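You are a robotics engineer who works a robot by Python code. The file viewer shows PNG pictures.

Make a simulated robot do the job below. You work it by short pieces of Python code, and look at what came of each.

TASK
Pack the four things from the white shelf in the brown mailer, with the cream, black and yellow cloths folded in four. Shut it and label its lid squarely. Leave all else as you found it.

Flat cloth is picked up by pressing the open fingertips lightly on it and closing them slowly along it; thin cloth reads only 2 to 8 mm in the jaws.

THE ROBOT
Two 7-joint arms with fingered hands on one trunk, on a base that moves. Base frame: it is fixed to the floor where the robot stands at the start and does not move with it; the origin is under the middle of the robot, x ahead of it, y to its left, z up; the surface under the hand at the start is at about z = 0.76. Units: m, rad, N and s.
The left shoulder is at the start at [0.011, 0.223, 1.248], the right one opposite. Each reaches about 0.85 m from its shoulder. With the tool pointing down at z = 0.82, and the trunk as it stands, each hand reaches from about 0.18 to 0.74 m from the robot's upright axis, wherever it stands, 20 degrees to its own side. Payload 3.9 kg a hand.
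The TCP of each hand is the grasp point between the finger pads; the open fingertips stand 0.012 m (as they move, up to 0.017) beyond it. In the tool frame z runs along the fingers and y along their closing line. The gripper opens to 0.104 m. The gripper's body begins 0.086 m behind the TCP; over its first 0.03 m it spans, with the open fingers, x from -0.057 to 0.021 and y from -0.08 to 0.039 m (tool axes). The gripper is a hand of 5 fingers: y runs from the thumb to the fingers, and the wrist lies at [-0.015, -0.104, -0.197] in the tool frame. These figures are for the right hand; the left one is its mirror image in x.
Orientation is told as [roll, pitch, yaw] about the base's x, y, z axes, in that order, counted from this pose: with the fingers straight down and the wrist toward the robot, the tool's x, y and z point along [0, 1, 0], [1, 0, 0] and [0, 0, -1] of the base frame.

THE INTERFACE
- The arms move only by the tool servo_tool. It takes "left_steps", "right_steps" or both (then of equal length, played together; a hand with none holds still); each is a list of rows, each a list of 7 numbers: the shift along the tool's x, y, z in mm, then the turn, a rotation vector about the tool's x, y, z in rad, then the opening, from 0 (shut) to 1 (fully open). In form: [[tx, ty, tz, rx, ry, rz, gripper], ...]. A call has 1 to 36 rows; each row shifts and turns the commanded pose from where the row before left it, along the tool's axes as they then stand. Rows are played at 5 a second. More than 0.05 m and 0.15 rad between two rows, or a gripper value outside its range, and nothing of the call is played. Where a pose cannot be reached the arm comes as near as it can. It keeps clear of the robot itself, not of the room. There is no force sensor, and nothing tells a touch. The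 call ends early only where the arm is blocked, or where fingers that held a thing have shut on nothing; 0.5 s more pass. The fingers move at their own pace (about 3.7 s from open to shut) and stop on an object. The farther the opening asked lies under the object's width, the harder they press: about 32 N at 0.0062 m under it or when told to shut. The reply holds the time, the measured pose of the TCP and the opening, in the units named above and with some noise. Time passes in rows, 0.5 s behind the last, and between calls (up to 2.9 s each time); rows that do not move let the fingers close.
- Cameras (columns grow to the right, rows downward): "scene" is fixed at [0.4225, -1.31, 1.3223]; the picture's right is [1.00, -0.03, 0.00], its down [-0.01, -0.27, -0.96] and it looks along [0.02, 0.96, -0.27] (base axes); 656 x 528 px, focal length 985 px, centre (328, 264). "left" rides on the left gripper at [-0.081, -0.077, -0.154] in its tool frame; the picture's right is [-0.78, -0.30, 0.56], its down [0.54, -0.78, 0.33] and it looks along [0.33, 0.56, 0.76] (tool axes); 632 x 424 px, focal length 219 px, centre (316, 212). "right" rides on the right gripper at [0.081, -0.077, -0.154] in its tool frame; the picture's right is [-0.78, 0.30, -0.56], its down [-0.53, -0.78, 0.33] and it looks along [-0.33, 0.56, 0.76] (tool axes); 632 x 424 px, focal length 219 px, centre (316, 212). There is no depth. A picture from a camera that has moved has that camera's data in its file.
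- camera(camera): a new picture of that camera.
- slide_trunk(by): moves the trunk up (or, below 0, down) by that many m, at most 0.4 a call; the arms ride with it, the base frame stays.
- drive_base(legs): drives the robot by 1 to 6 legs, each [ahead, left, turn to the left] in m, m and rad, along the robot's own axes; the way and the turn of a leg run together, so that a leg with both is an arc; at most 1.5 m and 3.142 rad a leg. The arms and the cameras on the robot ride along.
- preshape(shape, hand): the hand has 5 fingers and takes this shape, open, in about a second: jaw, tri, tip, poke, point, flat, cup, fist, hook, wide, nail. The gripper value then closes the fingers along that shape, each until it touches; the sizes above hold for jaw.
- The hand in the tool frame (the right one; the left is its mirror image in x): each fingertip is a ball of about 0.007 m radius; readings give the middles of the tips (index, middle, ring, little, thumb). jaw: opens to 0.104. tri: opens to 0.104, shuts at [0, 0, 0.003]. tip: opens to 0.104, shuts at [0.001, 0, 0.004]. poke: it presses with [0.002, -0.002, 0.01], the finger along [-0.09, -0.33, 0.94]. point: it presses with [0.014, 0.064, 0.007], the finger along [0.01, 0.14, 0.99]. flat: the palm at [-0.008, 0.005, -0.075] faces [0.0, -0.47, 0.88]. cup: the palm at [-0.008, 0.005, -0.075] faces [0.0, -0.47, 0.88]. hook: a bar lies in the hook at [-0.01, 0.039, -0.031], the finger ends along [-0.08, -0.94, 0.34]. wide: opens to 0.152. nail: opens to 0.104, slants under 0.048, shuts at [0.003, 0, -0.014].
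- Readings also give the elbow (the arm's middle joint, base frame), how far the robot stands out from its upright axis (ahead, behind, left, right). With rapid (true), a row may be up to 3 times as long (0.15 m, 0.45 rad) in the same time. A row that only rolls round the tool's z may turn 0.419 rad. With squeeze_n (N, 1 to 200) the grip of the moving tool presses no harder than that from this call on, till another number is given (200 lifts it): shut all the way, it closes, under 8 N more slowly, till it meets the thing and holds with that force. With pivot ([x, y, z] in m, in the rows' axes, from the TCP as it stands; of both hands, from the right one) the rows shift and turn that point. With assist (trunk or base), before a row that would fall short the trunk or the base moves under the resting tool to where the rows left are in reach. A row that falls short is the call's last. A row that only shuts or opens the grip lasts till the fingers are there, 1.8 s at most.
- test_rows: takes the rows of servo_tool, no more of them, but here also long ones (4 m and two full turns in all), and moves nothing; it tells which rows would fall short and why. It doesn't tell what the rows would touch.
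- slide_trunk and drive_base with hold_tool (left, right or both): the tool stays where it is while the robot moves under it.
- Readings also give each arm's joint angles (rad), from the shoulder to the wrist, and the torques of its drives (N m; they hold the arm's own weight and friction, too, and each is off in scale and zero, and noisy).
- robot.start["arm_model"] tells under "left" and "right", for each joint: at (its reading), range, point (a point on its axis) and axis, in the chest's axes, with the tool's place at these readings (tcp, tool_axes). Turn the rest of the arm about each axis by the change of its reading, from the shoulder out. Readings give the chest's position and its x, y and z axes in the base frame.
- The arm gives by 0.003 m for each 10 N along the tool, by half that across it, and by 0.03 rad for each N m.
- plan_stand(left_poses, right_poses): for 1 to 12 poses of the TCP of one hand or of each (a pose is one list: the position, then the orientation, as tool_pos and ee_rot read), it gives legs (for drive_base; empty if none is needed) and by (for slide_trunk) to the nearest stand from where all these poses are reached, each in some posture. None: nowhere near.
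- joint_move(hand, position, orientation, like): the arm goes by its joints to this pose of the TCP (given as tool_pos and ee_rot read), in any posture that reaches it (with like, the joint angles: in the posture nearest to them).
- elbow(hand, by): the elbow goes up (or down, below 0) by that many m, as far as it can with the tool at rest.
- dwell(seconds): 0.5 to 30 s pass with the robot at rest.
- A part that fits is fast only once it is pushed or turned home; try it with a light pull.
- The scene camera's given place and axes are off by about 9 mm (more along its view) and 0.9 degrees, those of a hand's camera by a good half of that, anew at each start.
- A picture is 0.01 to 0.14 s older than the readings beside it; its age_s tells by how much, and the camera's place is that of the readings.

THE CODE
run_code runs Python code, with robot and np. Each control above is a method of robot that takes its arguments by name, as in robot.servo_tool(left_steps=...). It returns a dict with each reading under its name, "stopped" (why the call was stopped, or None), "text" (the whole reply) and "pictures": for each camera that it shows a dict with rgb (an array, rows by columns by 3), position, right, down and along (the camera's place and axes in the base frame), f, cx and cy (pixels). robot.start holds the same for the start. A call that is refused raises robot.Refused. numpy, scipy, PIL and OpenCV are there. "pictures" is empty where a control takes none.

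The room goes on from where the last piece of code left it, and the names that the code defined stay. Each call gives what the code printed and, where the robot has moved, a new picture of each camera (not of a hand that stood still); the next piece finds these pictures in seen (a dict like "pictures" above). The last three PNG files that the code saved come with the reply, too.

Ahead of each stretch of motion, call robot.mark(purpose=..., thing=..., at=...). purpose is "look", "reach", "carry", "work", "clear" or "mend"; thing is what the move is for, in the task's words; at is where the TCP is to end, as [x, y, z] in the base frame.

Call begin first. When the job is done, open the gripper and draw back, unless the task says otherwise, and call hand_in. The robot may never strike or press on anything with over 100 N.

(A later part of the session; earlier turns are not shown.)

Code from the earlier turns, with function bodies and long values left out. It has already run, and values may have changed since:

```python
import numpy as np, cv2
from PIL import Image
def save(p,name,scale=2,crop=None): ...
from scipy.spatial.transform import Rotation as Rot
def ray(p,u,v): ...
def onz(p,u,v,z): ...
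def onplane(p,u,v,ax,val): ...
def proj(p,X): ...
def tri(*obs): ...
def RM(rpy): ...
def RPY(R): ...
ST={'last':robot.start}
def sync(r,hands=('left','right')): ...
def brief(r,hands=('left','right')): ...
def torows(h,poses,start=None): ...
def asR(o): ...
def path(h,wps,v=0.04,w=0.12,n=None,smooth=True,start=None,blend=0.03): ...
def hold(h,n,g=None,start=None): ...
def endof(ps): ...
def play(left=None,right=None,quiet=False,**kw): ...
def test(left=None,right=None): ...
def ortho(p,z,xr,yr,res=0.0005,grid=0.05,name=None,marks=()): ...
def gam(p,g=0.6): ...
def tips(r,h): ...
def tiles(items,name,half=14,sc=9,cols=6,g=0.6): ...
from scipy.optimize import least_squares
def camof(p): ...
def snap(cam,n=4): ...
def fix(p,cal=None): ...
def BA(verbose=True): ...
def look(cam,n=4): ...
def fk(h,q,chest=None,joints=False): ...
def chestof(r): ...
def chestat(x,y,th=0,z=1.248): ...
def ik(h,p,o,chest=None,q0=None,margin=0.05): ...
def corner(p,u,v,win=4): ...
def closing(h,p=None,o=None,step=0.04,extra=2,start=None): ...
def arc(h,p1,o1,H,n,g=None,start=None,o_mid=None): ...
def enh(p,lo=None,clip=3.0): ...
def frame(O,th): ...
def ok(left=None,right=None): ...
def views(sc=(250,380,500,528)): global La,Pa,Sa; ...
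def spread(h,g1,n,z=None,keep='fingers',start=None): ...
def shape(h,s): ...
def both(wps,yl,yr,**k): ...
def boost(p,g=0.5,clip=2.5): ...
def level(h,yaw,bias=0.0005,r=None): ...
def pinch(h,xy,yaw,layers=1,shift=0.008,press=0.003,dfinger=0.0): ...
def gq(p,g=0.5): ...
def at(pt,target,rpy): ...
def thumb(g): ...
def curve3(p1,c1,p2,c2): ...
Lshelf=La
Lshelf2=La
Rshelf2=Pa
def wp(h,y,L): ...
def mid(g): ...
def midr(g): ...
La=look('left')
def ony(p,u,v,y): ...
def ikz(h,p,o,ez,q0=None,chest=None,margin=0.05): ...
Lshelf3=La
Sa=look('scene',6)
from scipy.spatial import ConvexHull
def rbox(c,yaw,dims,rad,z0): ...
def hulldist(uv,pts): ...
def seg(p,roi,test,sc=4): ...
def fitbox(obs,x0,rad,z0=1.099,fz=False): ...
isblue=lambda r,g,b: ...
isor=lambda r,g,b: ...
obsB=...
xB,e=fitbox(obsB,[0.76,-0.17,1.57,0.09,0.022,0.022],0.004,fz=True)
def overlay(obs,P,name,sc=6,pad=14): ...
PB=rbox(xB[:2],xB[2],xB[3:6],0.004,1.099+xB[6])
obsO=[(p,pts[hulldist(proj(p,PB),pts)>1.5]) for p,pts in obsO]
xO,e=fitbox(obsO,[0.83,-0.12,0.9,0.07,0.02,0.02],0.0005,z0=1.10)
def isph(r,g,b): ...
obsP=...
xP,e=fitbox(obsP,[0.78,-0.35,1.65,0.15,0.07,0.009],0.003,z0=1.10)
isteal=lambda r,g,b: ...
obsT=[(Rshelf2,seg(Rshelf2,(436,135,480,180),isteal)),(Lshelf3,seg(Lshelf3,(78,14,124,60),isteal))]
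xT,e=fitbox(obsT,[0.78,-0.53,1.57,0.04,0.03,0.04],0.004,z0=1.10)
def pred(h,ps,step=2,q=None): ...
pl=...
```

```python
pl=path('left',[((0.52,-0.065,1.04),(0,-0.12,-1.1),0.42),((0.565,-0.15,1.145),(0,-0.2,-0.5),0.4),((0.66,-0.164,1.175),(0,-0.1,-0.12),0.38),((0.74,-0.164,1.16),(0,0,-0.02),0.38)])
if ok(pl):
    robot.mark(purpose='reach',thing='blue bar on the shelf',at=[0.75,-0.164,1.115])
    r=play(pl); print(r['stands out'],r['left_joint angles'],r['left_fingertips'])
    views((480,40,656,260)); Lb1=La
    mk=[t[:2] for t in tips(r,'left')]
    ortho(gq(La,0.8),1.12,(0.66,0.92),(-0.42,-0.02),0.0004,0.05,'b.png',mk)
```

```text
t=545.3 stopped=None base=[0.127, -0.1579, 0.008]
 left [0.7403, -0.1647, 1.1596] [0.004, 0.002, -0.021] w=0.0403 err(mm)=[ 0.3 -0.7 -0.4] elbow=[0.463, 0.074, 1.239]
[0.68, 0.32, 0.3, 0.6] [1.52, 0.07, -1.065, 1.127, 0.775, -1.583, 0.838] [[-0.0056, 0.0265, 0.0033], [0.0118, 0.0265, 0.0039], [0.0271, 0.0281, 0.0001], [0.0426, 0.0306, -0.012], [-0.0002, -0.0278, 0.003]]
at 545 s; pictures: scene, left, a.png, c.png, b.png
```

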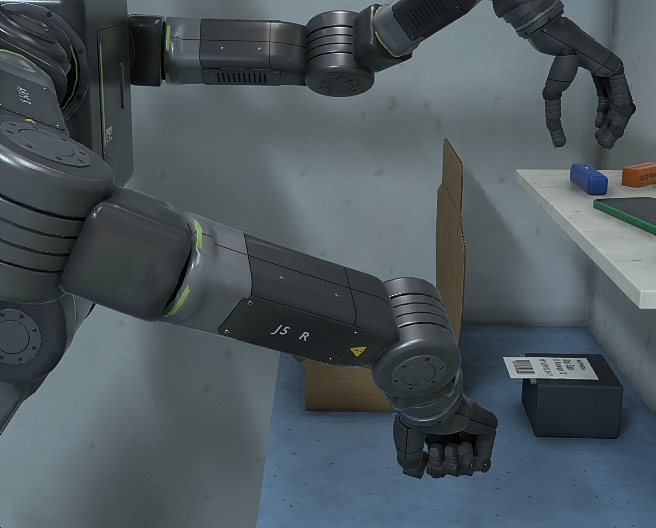

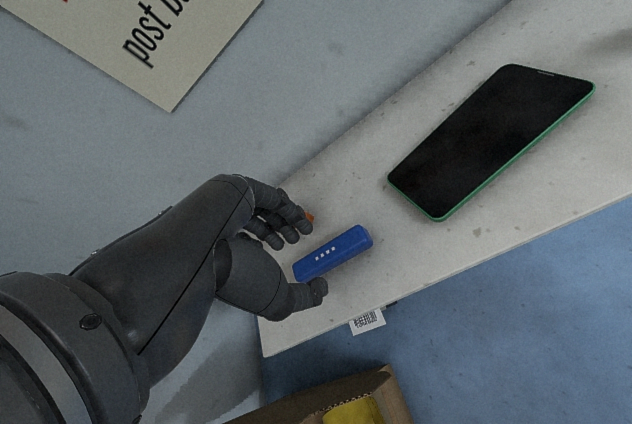

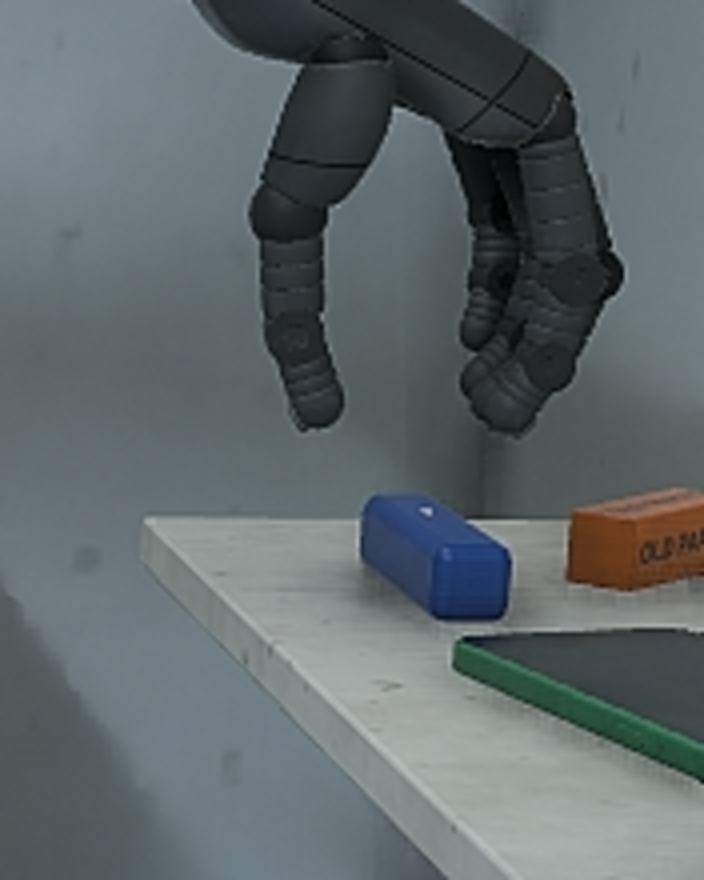

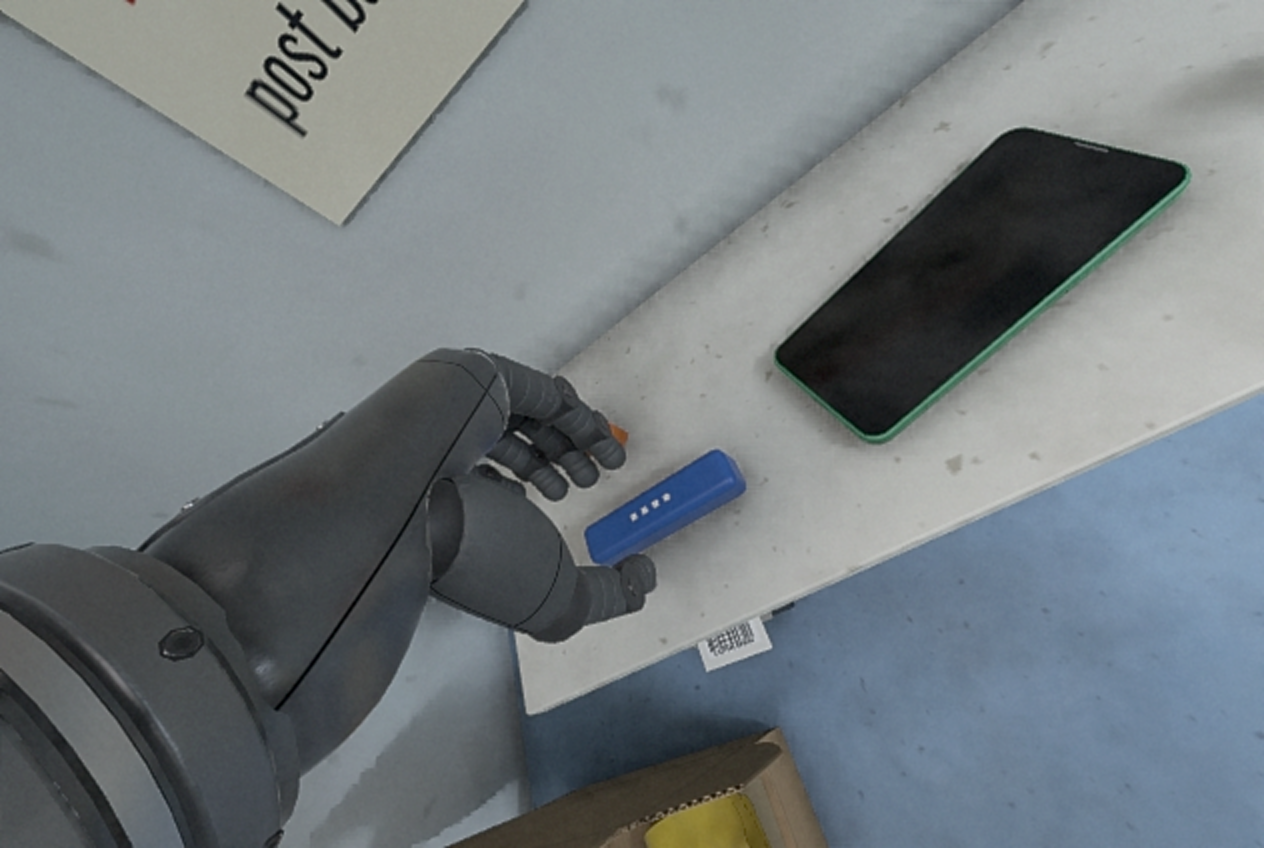

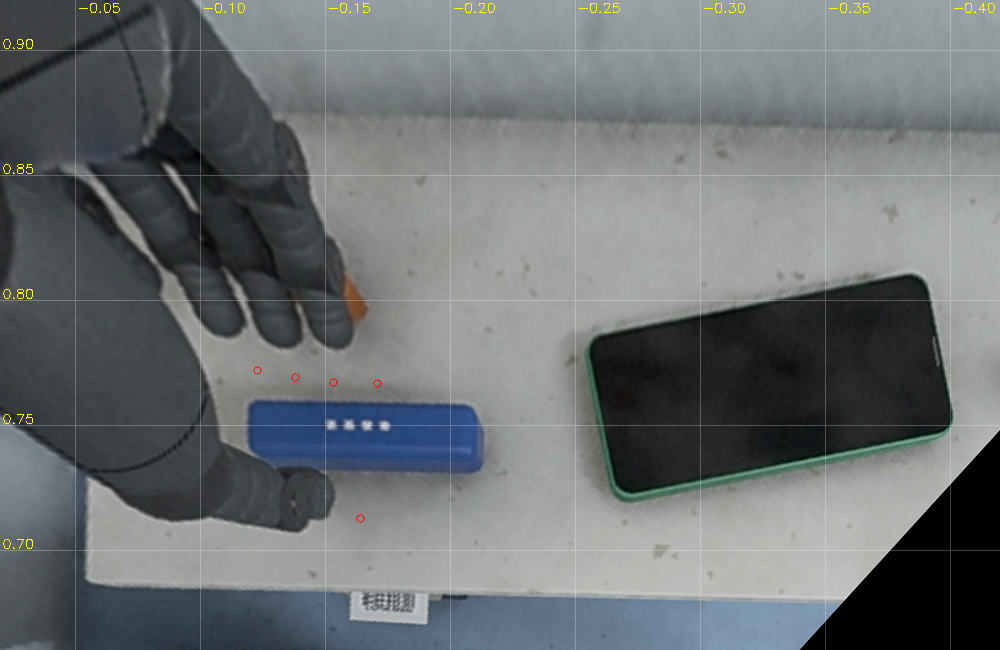

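```python
pl=path('left',[((0.748,-0.165,1.135),(0,0,-0.02),0.37),((0.748,-0.165,1.1155),None,0.37)],v=0.015,blend=0.005)
pl+=path('left',[((0.7495,-0.165,1.1155),None,0.0)],n=1,start=endof(pl))
pl+=hold('left',4,start=endof(pl))
r=play(pl,squeeze_n=10); print(r['left_fingertips'])
views((480,40,656,260))
```

```text
t=547.7 stopped=None base=[0.127, -0.1579, 0.008]
 left [0.7503, -0.1664, 1.1144] [0.004, 0.002, -0.021] w=0.0187 err(mm)=[ 0.8 -1.4 -1.1] elbow=[0.461, 0.073, 1.214]
[[-0.0051, 0.016, 0.0036], [0.0109, 0.015, 0.0038], [0.0281, 0.0136, 0.0013], [0.0436, 0.013, -0.0114], [-0.001, -0.018, 0.0022]]
at 548 s; pictures: scene, left, a.png, b.png, c.png
```

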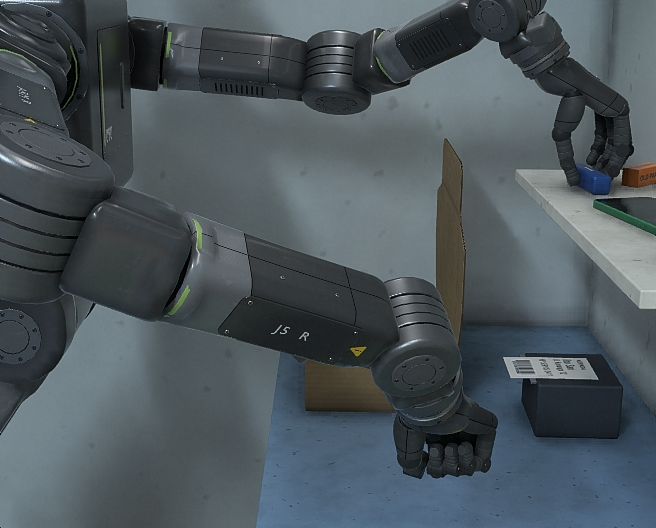

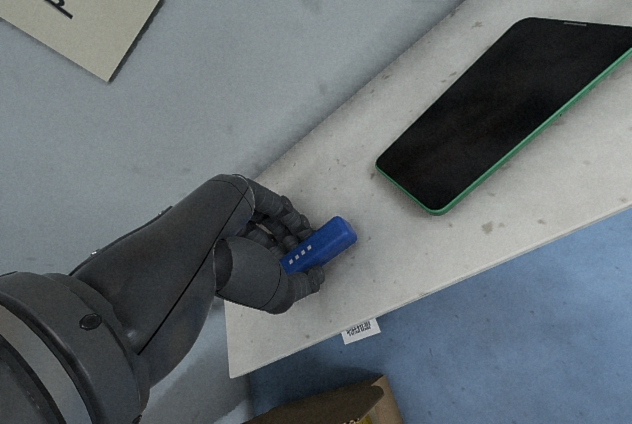

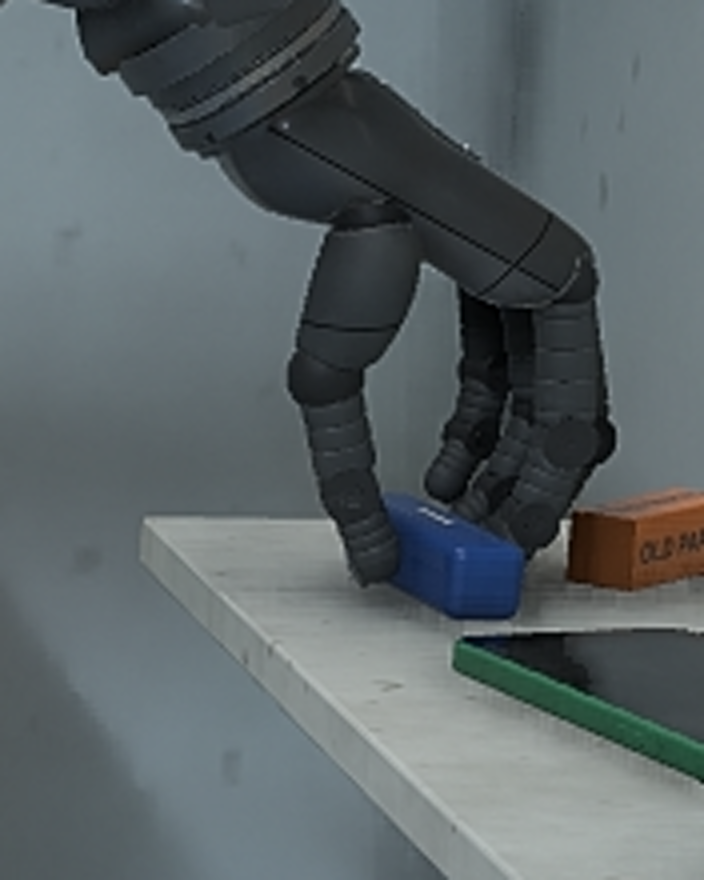

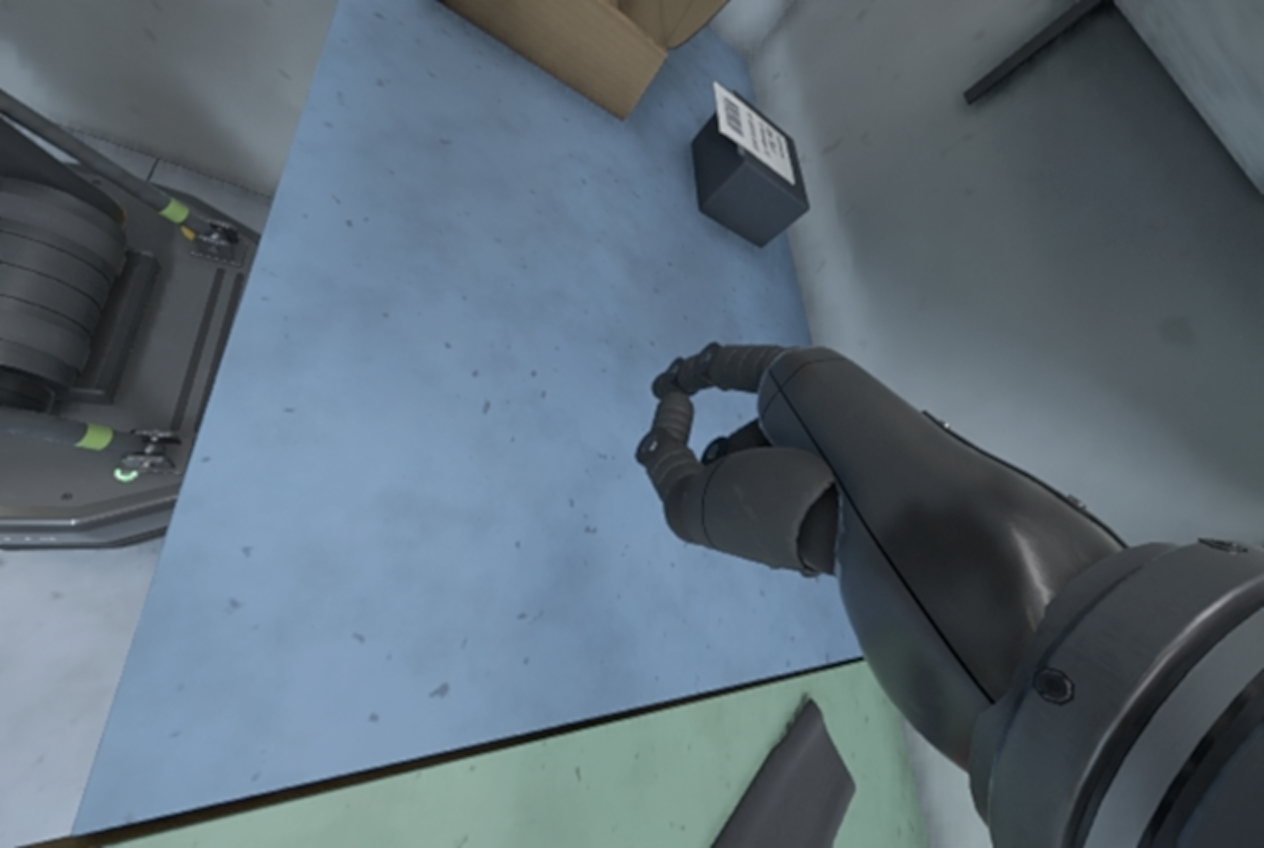

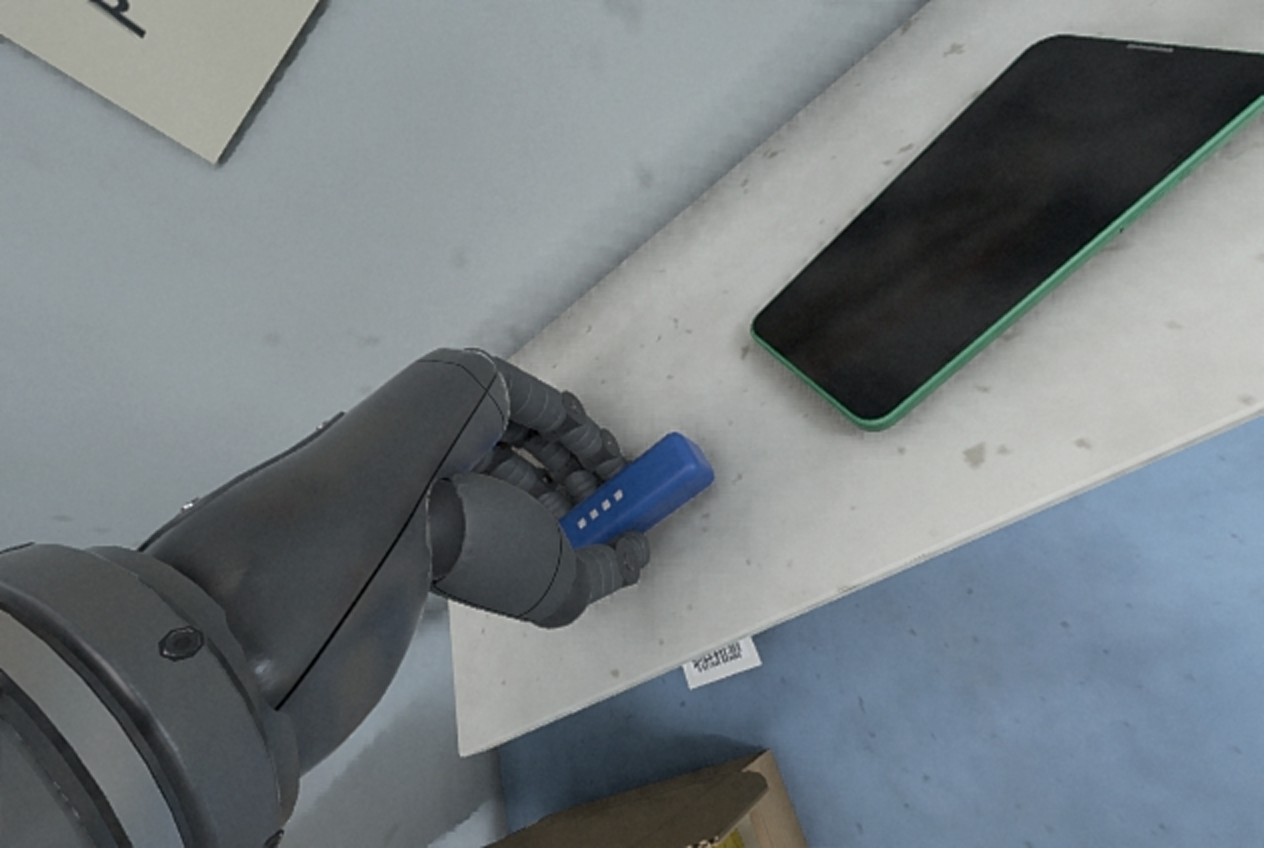

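```python
Lb2=La
def carryL(yawf,xf,yf,zf=0.86):
    return path('left',[((0.745,-0.163,1.15),),((0.62,-0.12,1.155),(0,-0.1,0.0)),((0.515,-0.01,1.10),(0,-0.1,yawf*0.5)),((0.505,0.11,0.96),(0,0,yawf)),((xf,yf,zf),(0,0,yawf))])
for yawf in [0,0.5]:
    print('yaw',yawf); pred('left',carryL(yawf,0.525,0.17,0.80),3)
print('lowered'); 
q,e,a,el=ikz('left',(0.62,-0.12,1.155),(0,-0.1,0),1.14); print(e,a,el,np.round(q,2))
q,e,a,el=ikz('left',(0.51,0.02,1.06),(0,-0.1,0),1.03); print(e,a,el,np.round(q,2))
q,e,a,el=ikz('left',(0.525,0.17,0.80),(0,0,0),0.95); print(e,a,el,np.round(q,2))
```

```text
yaw 0
2 [ 0.693 -0.145  1.152] 0.0 0.0 el [0.459 0.115 1.213] wr [ 0.581 -0.129  1.345] [ 1.44  0.21 -1.05  1.48  0.74 -1.69  0.98]
5 [ 0.594 -0.093  1.142] 0.0 0.0 el [0.434 0.186 1.183] wr [ 0.471 -0.078  1.327] [ 1.33  0.43 -1.01  2.01  0.75 -1.89  1.18]
8 [ 0.522 -0.014  1.099] 0.0 0.0 el [0.371 0.273 1.154] wr [0.399 0.001 1.285] [ 1.15  0.74 -0.94  2.38  0.79 -1.88  1.24]
11 [0.509 0.062 1.016] 0.0 0.0 el [0.27  0.346 1.15 ] wr [0.397 0.077 1.208] [ 0.88  1.09 -0.95  2.41  0.72 -1.5   1.15]
14 [0.51  0.125 0.92 ] 0.0 0.0 el [0.213 0.37  1.161] wr [0.406 0.14  1.117] [ 0.65  1.26 -1.04  2.25  0.57 -1.1   1.11]
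17 [0.523 0.164 0.816] 0.0 0.0 el [0.208 0.362 1.132] wr [0.419 0.179 1.013] [ 0.5   1.19 -1.11  1.96  0.39 -0.81  1.12]
18 [0.525 0.17  0.8  ] 0.0 0.0 el [0.208 0.359 1.126] wr [0.421 0.185 0.997] [ 0.49  1.17 -1.12  1.91  0.37 -0.77  1.12]
yaw 0.5
2 [ 0.693 -0.145  1.152] 0.0 0.0 el [0.459 0.115 1.213] wr [ 0.581 -0.129  1.345] [ 1.44  0.21 -1.05  1.48  0.74 -1.69  0.98]
5 [ 0.594 -0.093  1.142] 0.0 0.0 el [0.437 0.179 1.184] wr [ 0.471 -0.086  1.327] [ 1.33  0.41 -1.02  2.    0.73 -1.93  1.23]
8 [ 0.522 -0.014  1.099] 0.0 0.0 el [0.393 0.264 1.206] wr [ 0.399 -0.029  1.285] [ 1.39  0.71 -1.22  2.35  0.85 -1.96  1.6 ]
11 [0.509 0.062 1.016] 0.0 0.0 el [0.322 0.324 1.178] wr [0.4   0.033 1.208] [ 1.19  0.97 -1.3   2.4   0.69 -1.79  1.66]
14 [0.51  0.125 0.92 ] 0.0 0.0 el [0.268 0.351 1.164] wr [0.412 0.088 1.117] [ 0.99  1.13 -1.41  2.26  0.5  -1.51  1.7 ]
17 [0.523 0.164 0.816] 0.0 0.0 el [0.258 0.347 1.138] wr [0.425 0.127 1.013] [ 0.84  1.1  -1.5   1.99  0.3  -1.21  1.75]
18 [0.525 0.17  0.8  ] 0.0 0.0 el [0.258 0.345 1.133] wr [0.427 0.133 0.997] [ 0.82  1.09 -1.51  1.94  0.28 -1.17  1.76]
lowered
1.6 0.012 [0.4431 0.1295 1.1511] [ 1.23  0.24 -0.85  1.87  0.56 -1.96  0.99]
1.3 0.01 [0.3096 0.2448 1.0367] [ 0.63  0.61 -0.5   2.46  0.51 -1.96  0.85]
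0.0 0.0 [0.1215 0.1995 0.95  ] [-0.11  0.42  0.06  1.91  0.39 -1.14  0.08]
at 548 s; pictures: none, as the robot has not moved
```

```python
def jpath(h,q0,q1,n=10):
    sg=1 if h=='left' else -1
    for s in np.linspace(0,1,n+1):
        P,R,J=fk(h,np.array(q0)*(1-s)+np.array(q1)*s,None,True)
        print(round(s,1),np.round(P,3),np.round(RPY(R),2),'el',np.round(J[3],3),'wr',np.round(J[5],3),'knuckle',np.round(P+R@[0.02*sg,0.055,-0.036],3))
plA=path('left',[((0.745,-0.163,1.15),),((0.66,-0.15,1.165),(0,-0.12,0.0)),((0.55,-0.11,1.14),(0,-0.3,0.0))])
qA=pred('left',plA,3)
qB,e,a,el=ikz('left',(0.515,0.165,0.88),(0,-0.05,0),0.955); print(e,a,el,np.round(qB,2))
jpath('left',qA,qB)
```

```text
2 [ 0.697 -0.156  1.158] 0.0 0.0 el [0.46  0.106 1.217] wr [ 0.58  -0.14   1.348] [ 1.45  0.18 -1.06  1.46  0.72 -1.69  0.99]
5 [ 0.594 -0.126  1.15 ] 0.0 0.0 el [0.443 0.162 1.186] wr [ 0.448 -0.111  1.318] [ 1.35  0.35 -1.08  2.05  0.61 -1.9   1.25]
7 [ 0.55 -0.11  1.14] 0.0 0.0 el [0.436 0.185 1.19 ] wr [ 0.392 -0.095  1.297] [ 1.36  0.43 -1.17  2.27  0.59 -1.96  1.39]
0.0 0.0 [0.1228 0.21   0.955 ] [-0.11  0.46  0.14  2.14  0.43 -1.33  0.13]
0.0 [ 0.55 -0.11  1.14] [-0.  -0.3 -0. ] el [0.436 0.185 1.19 ] wr [ 0.392 -0.095  1.298] knuckle [ 0.592 -0.09   1.191]
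0.1 [ 0.552 -0.115  1.125] [-0.06 -0.24 -0.05] el [0.424 0.187 1.149] wr [ 0.405 -0.081  1.291] knuckle [ 0.598 -0.095  1.172]
0.2 [ 0.556 -0.112  1.11 ] [-0.11 -0.2  -0.09] el [0.407 0.189 1.11 ] wr [ 0.42  -0.062  1.28 ] knuckle [ 0.606 -0.093  1.154]
0.3 [ 0.563 -0.103  1.092] [-0.16 -0.17 -0.12] el [0.384 0.191 1.075] wr [ 0.433 -0.04   1.264] knuckle [ 0.614 -0.083  1.134]
0.4 [ 0.57  -0.085  1.071] [-0.2  -0.15 -0.13] el [0.356 0.194 1.042] wr [ 0.445 -0.015  1.243] knuckle [ 0.622 -0.065  1.111]
0.5 [ 0.575 -0.06   1.046] [-0.22 -0.14 -0.12] el [0.324 0.196 1.014] wr [0.453 0.013 1.219] knuckle [ 0.628 -0.039  1.085]
0.6 [ 0.578 -0.028  1.017] [-0.22 -0.13 -0.1 ] el [0.289 0.199 0.991] wr [0.456 0.044 1.19 ] knuckle [ 0.631 -0.006  1.054]
0.7 [0.575 0.012 0.984] [-0.2  -0.12 -0.08] el [0.25  0.202 0.973] wr [0.453 0.076 1.16 ] knuckle [0.627 0.034 1.021]
0.8 [0.564 0.058 0.948] [-0.16 -0.1  -0.05] el [0.209 0.204 0.961] wr [0.443 0.11  1.129] knuckle [0.616 0.08  0.986]
0.9 [0.544 0.109 0.913] [-0.09 -0.08 -0.02] el [0.166 0.207 0.955] wr [0.425 0.145 1.099] knuckle [0.597 0.131 0.951]
1.0 [0.515 0.165 0.88 ] [ 0.   -0.05  0.  ] el [0.123 0.21  0.955] wr [0.401 0.18  1.072] knuckle [0.568 0.185 0.919]
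at 548 s; pictures: none, as the robot has not moved
```

```python
plA=path('left',[((0.745,-0.163,1.15),),((0.66,-0.15,1.165),(0,-0.12,0.0)),((0.52,-0.09,1.11),(0,-0.3,0.0))])
qA=pred('left',plA,3)
qB,e,a,el=ikz('left',(0.485,0.10,0.93),(0,-0.2,0),0.965); print(e,a,el,np.round(qB,2))
jpath('left',qA,qB)
ps=path('left',[((0.515,0.165,0.86),(0,0,0)),((0.52,0.17,0.80),)],start=dict(p=np.array([0.485,0.10,0.93]),R=RM((0,-0.2,0)),g=0))
pred('left',ps,2,qB)
```

```text
2 [ 0.695 -0.155  1.159] 0.0 0.0 el [0.46  0.107 1.217] wr [ 0.578 -0.139  1.348] [ 1.45  0.18 -1.06  1.47  0.72 -1.69  0.99]
5 [ 0.594 -0.122  1.139] 0.0 0.0 el [0.441 0.166 1.18 ] wr [ 0.452 -0.107  1.311] [ 1.33  0.37 -1.09  2.04  0.62 -1.88  1.24]
8 [ 0.52 -0.09  1.11] 0.0 0.0 el [0.423 0.21  1.184] wr [ 0.362 -0.075  1.267] [ 1.34  0.52 -1.26  2.41  0.57 -1.96  1.5 ]
0.0 0.0 [0.0964 0.224  0.965 ] [-0.2   0.51 -0.02  2.43  0.24 -1.32  0.4 ]
0.0 [ 0.52 -0.09  1.11] [-0.  -0.3 -0. ] el [0.423 0.21  1.184] wr [ 0.362 -0.075  1.268] knuckle [ 0.562 -0.07   1.161]
0.1 [ 0.516 -0.102  1.097] [-0.07 -0.25 -0.06] el [0.41  0.211 1.143] wr [ 0.367 -0.065  1.26 ] knuckle [ 0.561 -0.082  1.144]
0.2 [ 0.514 -0.107  1.086] [-0.13 -0.23 -0.09] el [0.392 0.212 1.105] wr [ 0.373 -0.053  1.251] knuckle [ 0.562 -0.087  1.13 ]
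0.3 [ 0.515 -0.105  1.074] [-0.19 -0.21 -0.11] el [0.367 0.213 1.069] wr [ 0.379 -0.038  1.238] knuckle [ 0.565 -0.084  1.117]
0.4 [ 0.518 -0.096  1.061] [-0.23 -0.21 -0.12] el [0.338 0.214 1.037] wr [ 0.384 -0.021  1.223] knuckle [ 0.568 -0.074  1.102]
0.5 [ 0.521 -0.08   1.045] [-0.25 -0.21 -0.11] el [0.304 0.216 1.011] wr [ 0.386 -0.001  1.205] knuckle [ 0.571 -0.057  1.086]
0.6 [ 0.523 -0.056  1.025] [-0.25 -0.22 -0.09] el [0.266 0.217 0.989] wr [0.386 0.02  1.185] knuckle [ 0.572 -0.032  1.066]
0.7 [ 0.522 -0.025  1.003] [-0.23 -0.22 -0.06] el [0.226 0.219 0.973] wr [0.382 0.042 1.164] knuckle [ 0.57  -0.001  1.045]
0.8 [0.516 0.011 0.979] [-0.18 -0.22 -0.03] el [0.183 0.22  0.964] wr [0.374 0.066 1.142] knuckle [0.563 0.036 1.022]
0.9 [0.504 0.054 0.954] [-0.1  -0.21 -0.01] el [0.14  0.222 0.961] wr [0.361 0.09  1.122] knuckle [0.551 0.077 0.998]
1.0 [0.485 0.1   0.93 ] [ 0.  -0.2  0. ] el [0.096 0.224 0.965] wr [0.343 0.115 1.103] knuckle [0.532 0.12  0.976]
1 [0.499 0.129 0.898] 0.0 0.0 el [0.107 0.238 0.972] wr [0.374 0.144 1.083] [-0.17  0.56  0.01  2.28  0.35 -1.29  0.36]
3 [0.516 0.165 0.844] 0.0 0.0 el [0.123 0.246 0.976] wr [0.412 0.18  1.041] [-0.11  0.59 -0.    2.05  0.45 -1.22  0.27]
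5 [0.52 0.17 0.8 ] 0.0 0.0 el [0.118 0.236 0.97 ] wr [0.416 0.185 0.997] [-0.13  0.56 -0.03  1.92  0.42 -1.09  0.23]
at 548 s; pictures: none, as the robot has not moved
```

```python
robot.mark(purpose='carry',thing='blue bar',at=[0.52,0.17,0.80])
if ok(plA):
    r=play(plA); print(r['left_joint angles'])
    if not r['stopped'] and r['left_gripper_width']>0.012:
        r=robot.joint_move(hand='left',position=[0.485,0.10,0.93],orientation=[0,-0.2,0],like=[float(v) for v in qB]); ST['last']=r; sync(r,['left']); brief(r,['left']); print(r['left_joint angles'],r['stands out'])
        views((280,150,520,420)); Lm1=La
        ortho(gq(La,0.6),0.785,(0.40,0.66),(-0.07,0.27),0.0003,0.05,'b.png')
```

```text
t=550.1 stopped=None base=[0.127, -0.1579, 0.008]
 left [0.5201, -0.0909, 1.1095] [-0.003, -0.298, 0.0] w=0.0176 err(mm)=[ 0.1 -0.9 -0.5] elbow=[0.424, 0.22, 1.228]
[1.506, 0.543, -1.41, 2.398, 0.668, -1.866, 1.632]
t=554.5 stopped=None base=[0.127, -0.1579, 0.008]
 left [0.485, 0.1003, 0.9301] [0.002, -0.202, 0.0] w=0.0181 err(mm)=[0. 0. 0.] elbow=[0.098, 0.224, 0.962]
[-0.19, 0.508, -0.03, 2.428, 0.232, -1.328, 0.401] [0.47, 0.33, 0.45, 0.6]
at 555 s; pictures: scene, left, a.png, c.png, b.png
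```

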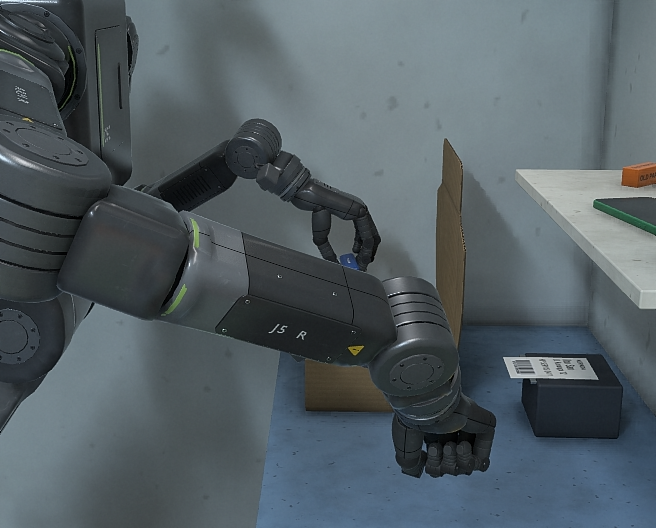

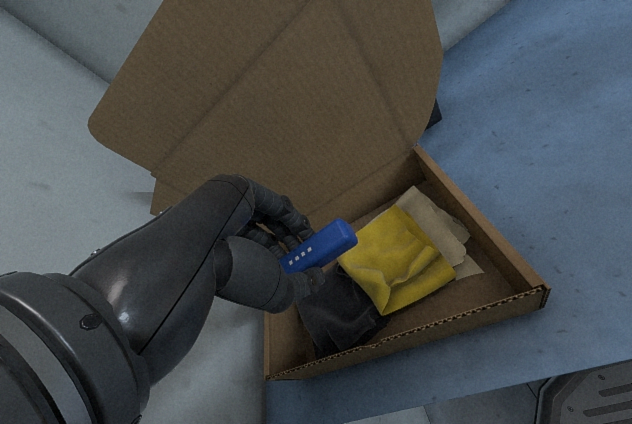

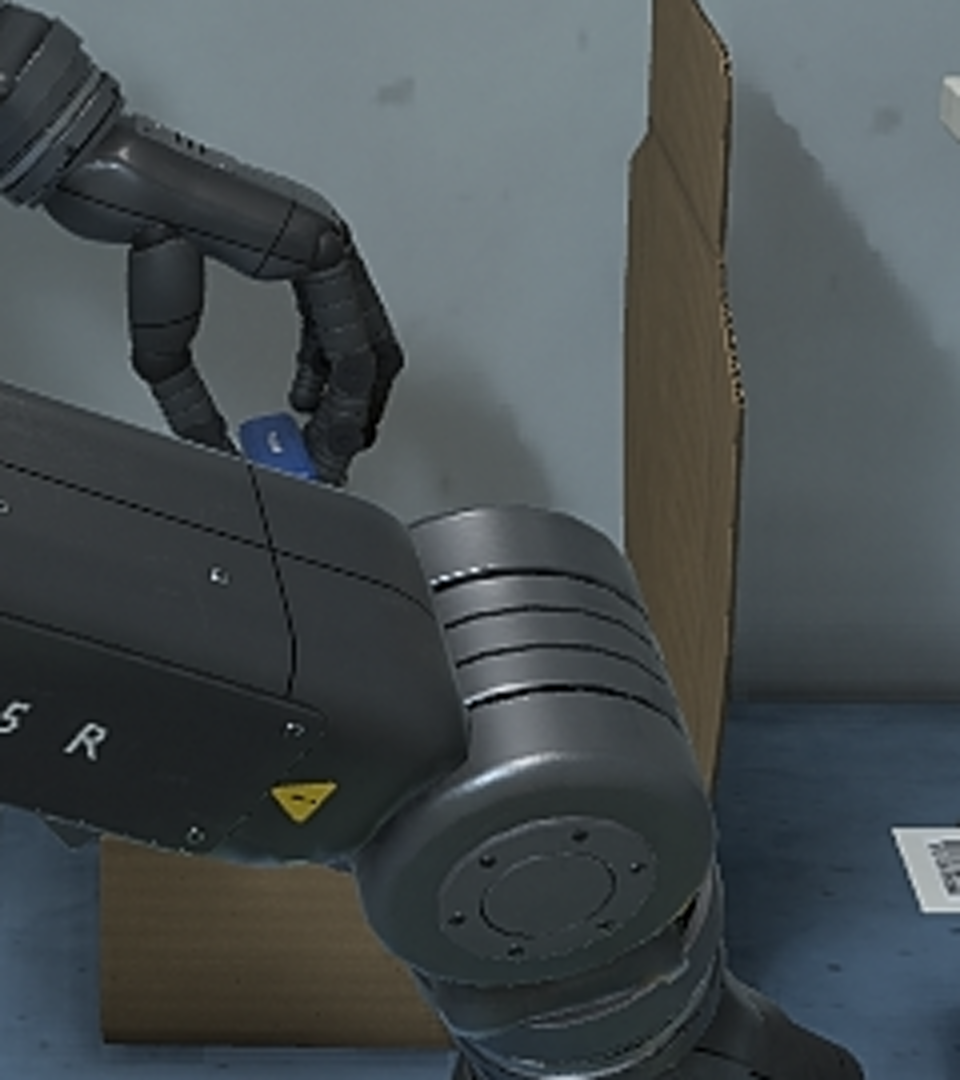

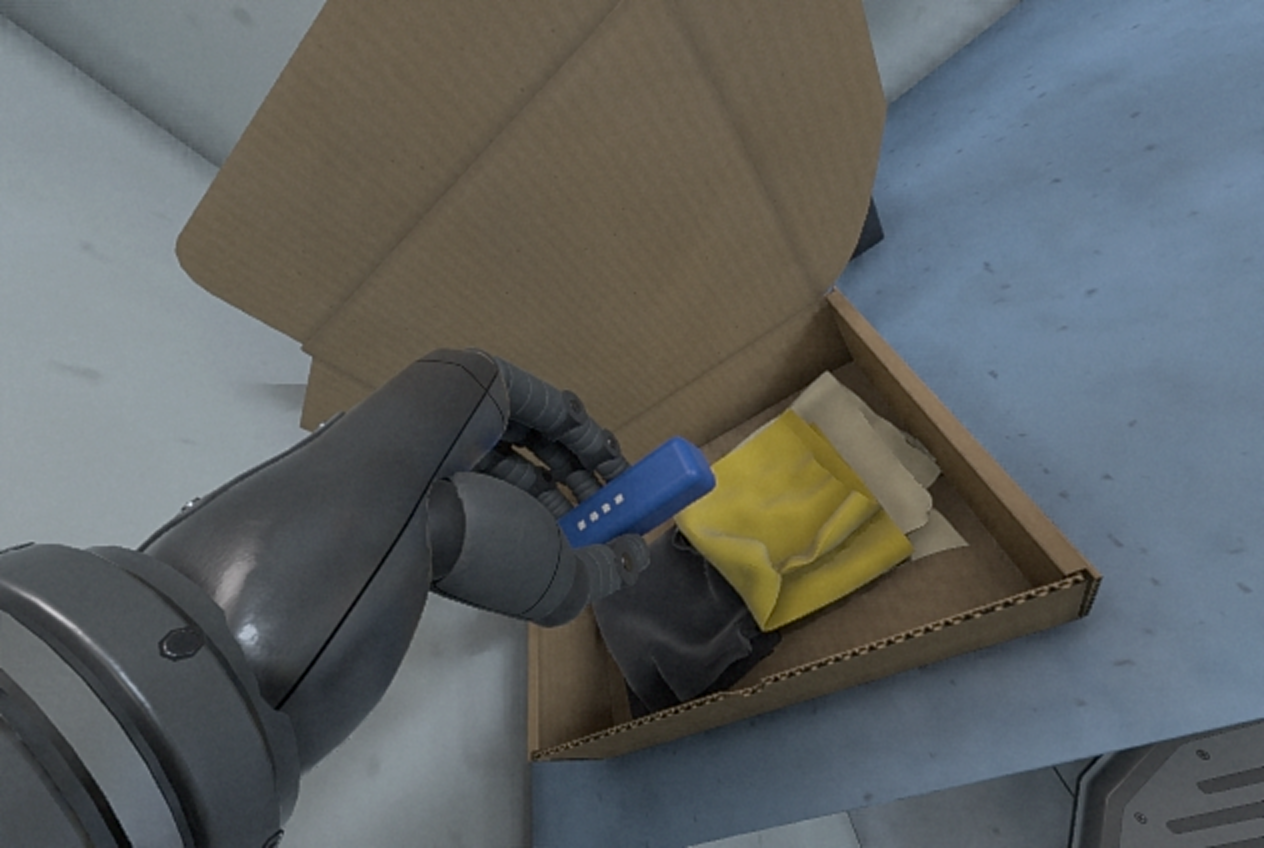

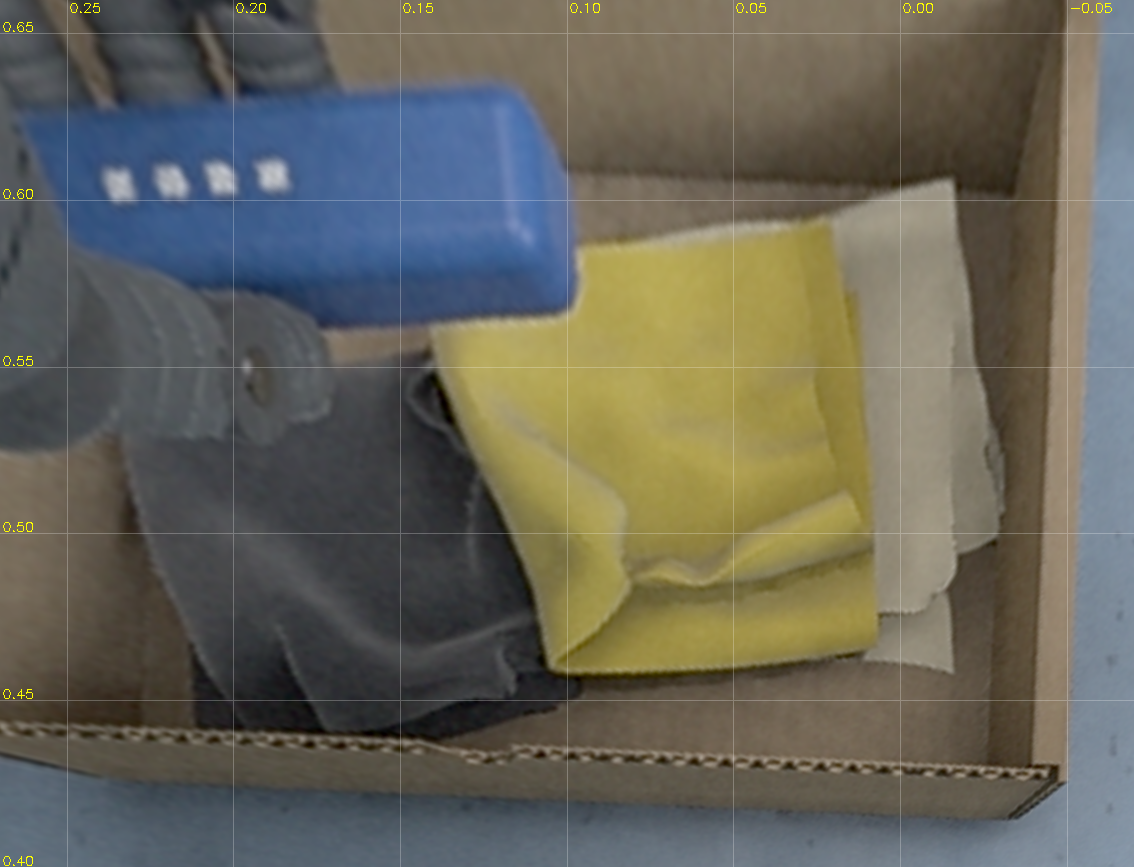

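```python
pl=path('left',[((0.495,0.168,0.86),(0,0,-0.03)),((0.495,0.172,0.81),),((0.495,0.172,0.791),)],v=0.022,blend=0.012)
pred('left',pl,3)
if ok(pl):
    r=play(pl); print(r['stands out'])
    La=look('left'); save(gam(La,0.6),'a.png',2)
```

```text
2 [0.49  0.131 0.898] 0.0 0.0 el [0.098 0.241 0.973] wr [0.365 0.148 1.083] [-0.2   0.57  0.02  2.3   0.37 -1.28  0.35]
5 [0.495 0.168 0.855] 0.0 0.0 el [0.104 0.256 0.983] wr [0.391 0.186 1.052] [-0.18  0.62  0.04  2.12  0.49 -1.23  0.26]
8 [0.495 0.172 0.8  ] 0.0 0.0 el [0.093 0.243 0.975] wr [0.391 0.19  0.997] [-0.21  0.58  0.    1.98  0.44 -1.06  0.21]
9 [0.495 0.172 0.791] 0.0 0.0 el [0.093 0.241 0.974] wr [0.391 0.19  0.988] [-0.21  0.57 -0.01  1.96  0.44 -1.04  0.2 ]
t=556.9 stopped=None base=[0.127, -0.1579, 0.008]
 left [0.4947, 0.1711, 0.7903] [-0.004, 0.003, -0.03] w=0.0172 err(mm)=[-0.3 -0.9 -0.7] elbow=[0.093, 0.243, 0.974]
[0.47, 0.33, 0.47, 0.6]
at 557 s; pictures: scene, left, a.png
```

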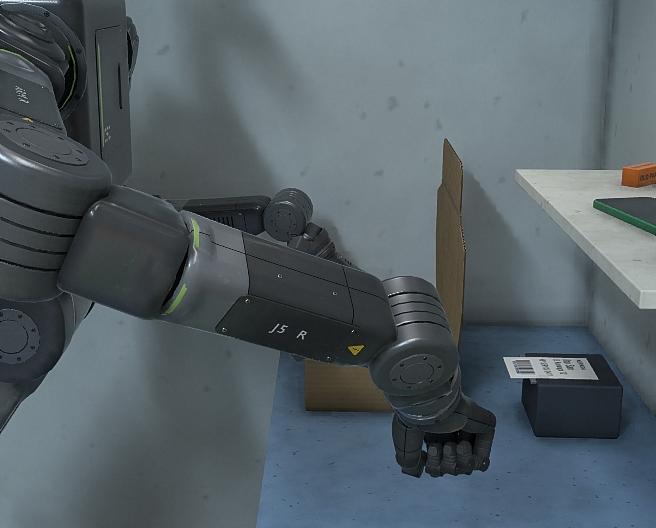

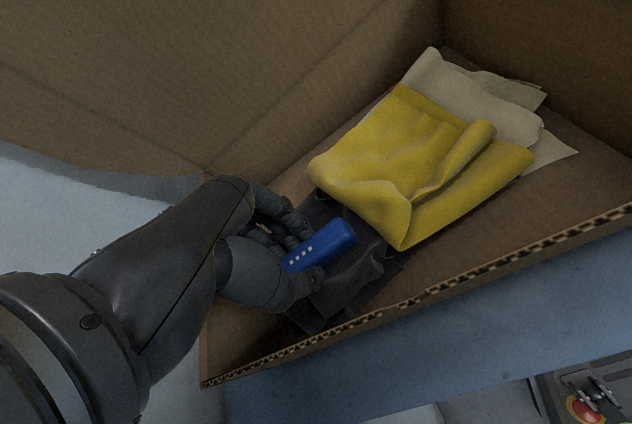

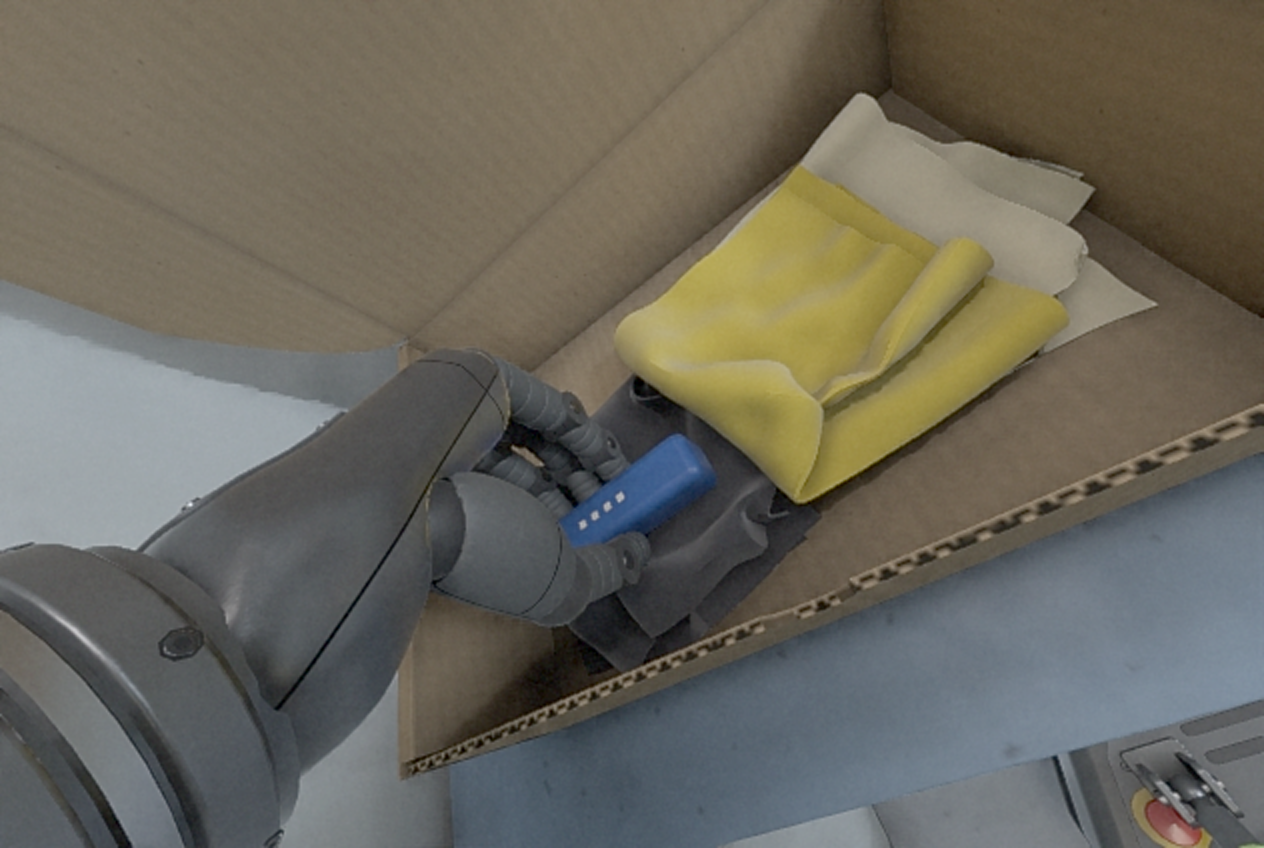

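```python
oO=(0.3,-0.1,-0.86)
p1=hold('left',2,0.31)
p1+=path('left',[((0.495,0.170,0.85),None,0.33),((0.49,0.12,0.92),(0,-0.15,-0.1),0.36)],v=0.03,start=endof(p1))
p2=path('left',[((0.485,0.04,1.0),(0,-0.3,-0.3),0.38),((0.51,-0.06,1.11),(0.05,-0.4,-0.55)),((0.60,-0.11,1.175),(0.15,-0.35,-0.75)),((0.72,-0.135,1.18),(0.25,-0.2,-0.86)),((0.80,-0.14,1.16),oO)],start=endof(p1))
pl=hold('left',2,0.31)
pl+=path('left',[((0.495,0.170,0.85),None,0.33),((0.49,0.12,0.92),(0,-0.15,-0.1),0.36),((0.485,0.04,1.0),(0,-0.3,-0.3),0.38),((0.51,-0.06,1.11),(0.05,-0.4,-0.55)),((0.60,-0.11,1.175),(0.15,-0.35,-0.75)),((0.72,-0.135,1.18),(0.25,-0.2,-0.86)),((0.80,-0.14,1.16),oO)],start=endof(pl))
print(len(pl)); pred('left',pl,2); print(ok(pl))
```

```text
22
1 [0.495 0.172 0.791] 0.0 0.0 el [0.093 0.242 0.974] wr [0.391 0.19  0.988] [-0.21  0.57 -0.01  1.96  0.44 -1.04  0.2 ]
3 [0.495 0.168 0.841] 0.0 0.0 el [0.101 0.254 0.981] wr [0.391 0.186 1.038] [-0.19  0.62  0.03  2.09  0.47 -1.19  0.25]
5 [0.491 0.128 0.908] 0.0 0.0 el [0.1   0.253 0.981] wr [0.365 0.154 1.09 ] [-0.19  0.61  0.04  2.31  0.45 -1.26  0.3 ]
7 [0.487 0.074 0.966] 0.8 0.003 el [0.121 0.243 0.973] wr [0.347 0.121 1.133] [-0.11  0.58 -0.01  2.46  0.47 -1.33  0.28]
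9 [0.49  0.02  1.022] 17.5 0.066 el [0.212 0.016 0.932] wr [0.343 0.087 1.176] [ 0.19 -0.17  0.23  2.46  0.35 -1.82 -0.43]
11 [ 0.503 -0.033  1.08 ] 14.7 0.062 el [0.272 0.005 0.955] wr [0.357 0.053 1.226] [ 0.38 -0.19  0.05  2.46  0.29 -1.96 -0.34]
13 [ 0.538 -0.076  1.13 ] 0.0 0.0 el [0.32  0.012 0.981] wr [0.398 0.022 1.274] [ 0.55 -0.16 -0.11  2.4   0.3  -1.96 -0.24]
15 [ 0.598 -0.107  1.169] 0.0 0.0 el [0.373 0.005 1.03 ] wr [ 0.467 -0.005  1.319] [ 0.78 -0.18 -0.13  2.11  0.33 -1.92 -0.29]
17 [ 0.673 -0.125  1.178] 0.0 0.0 el [0.408 0.008 1.076] wr [ 0.55  -0.033  1.34 ] [ 0.95 -0.17 -0.16  1.74  0.33 -1.79 -0.39]
19 [ 0.75  -0.137  1.172] 0.0 0.0 el [0.435 0.007 1.128] wr [ 0.634 -0.06   1.347] [ 1.14 -0.17 -0.18  1.31  0.32 -1.61 -0.51]
21 [ 0.8  -0.14  1.16] 0.0 0.0 el [0.448 0.003 1.172] wr [ 0.687 -0.076  1.341] [ 1.28 -0.18 -0.2   0.96  0.31 -1.44 -0.58]
left hand would fall short: row 9, 10 (row 9: joint 4 at its end (1 is at the shoulder); short by 0.008 m and 0.017 rad; another posture of the arm reaches the last pose; with assist the robot looks for a place from which the rows are in reach)
left fingertips at the last pose, as now bent (base frame): [[0.808, -0.156, 1.156], [0.819, -0.144, 1.161], [0.829, -0.133, 1.169], [0.835, -0.123, 1.185], [0.789, -0.127, 1.155]]
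False
at 557 s; pictures: scene
```

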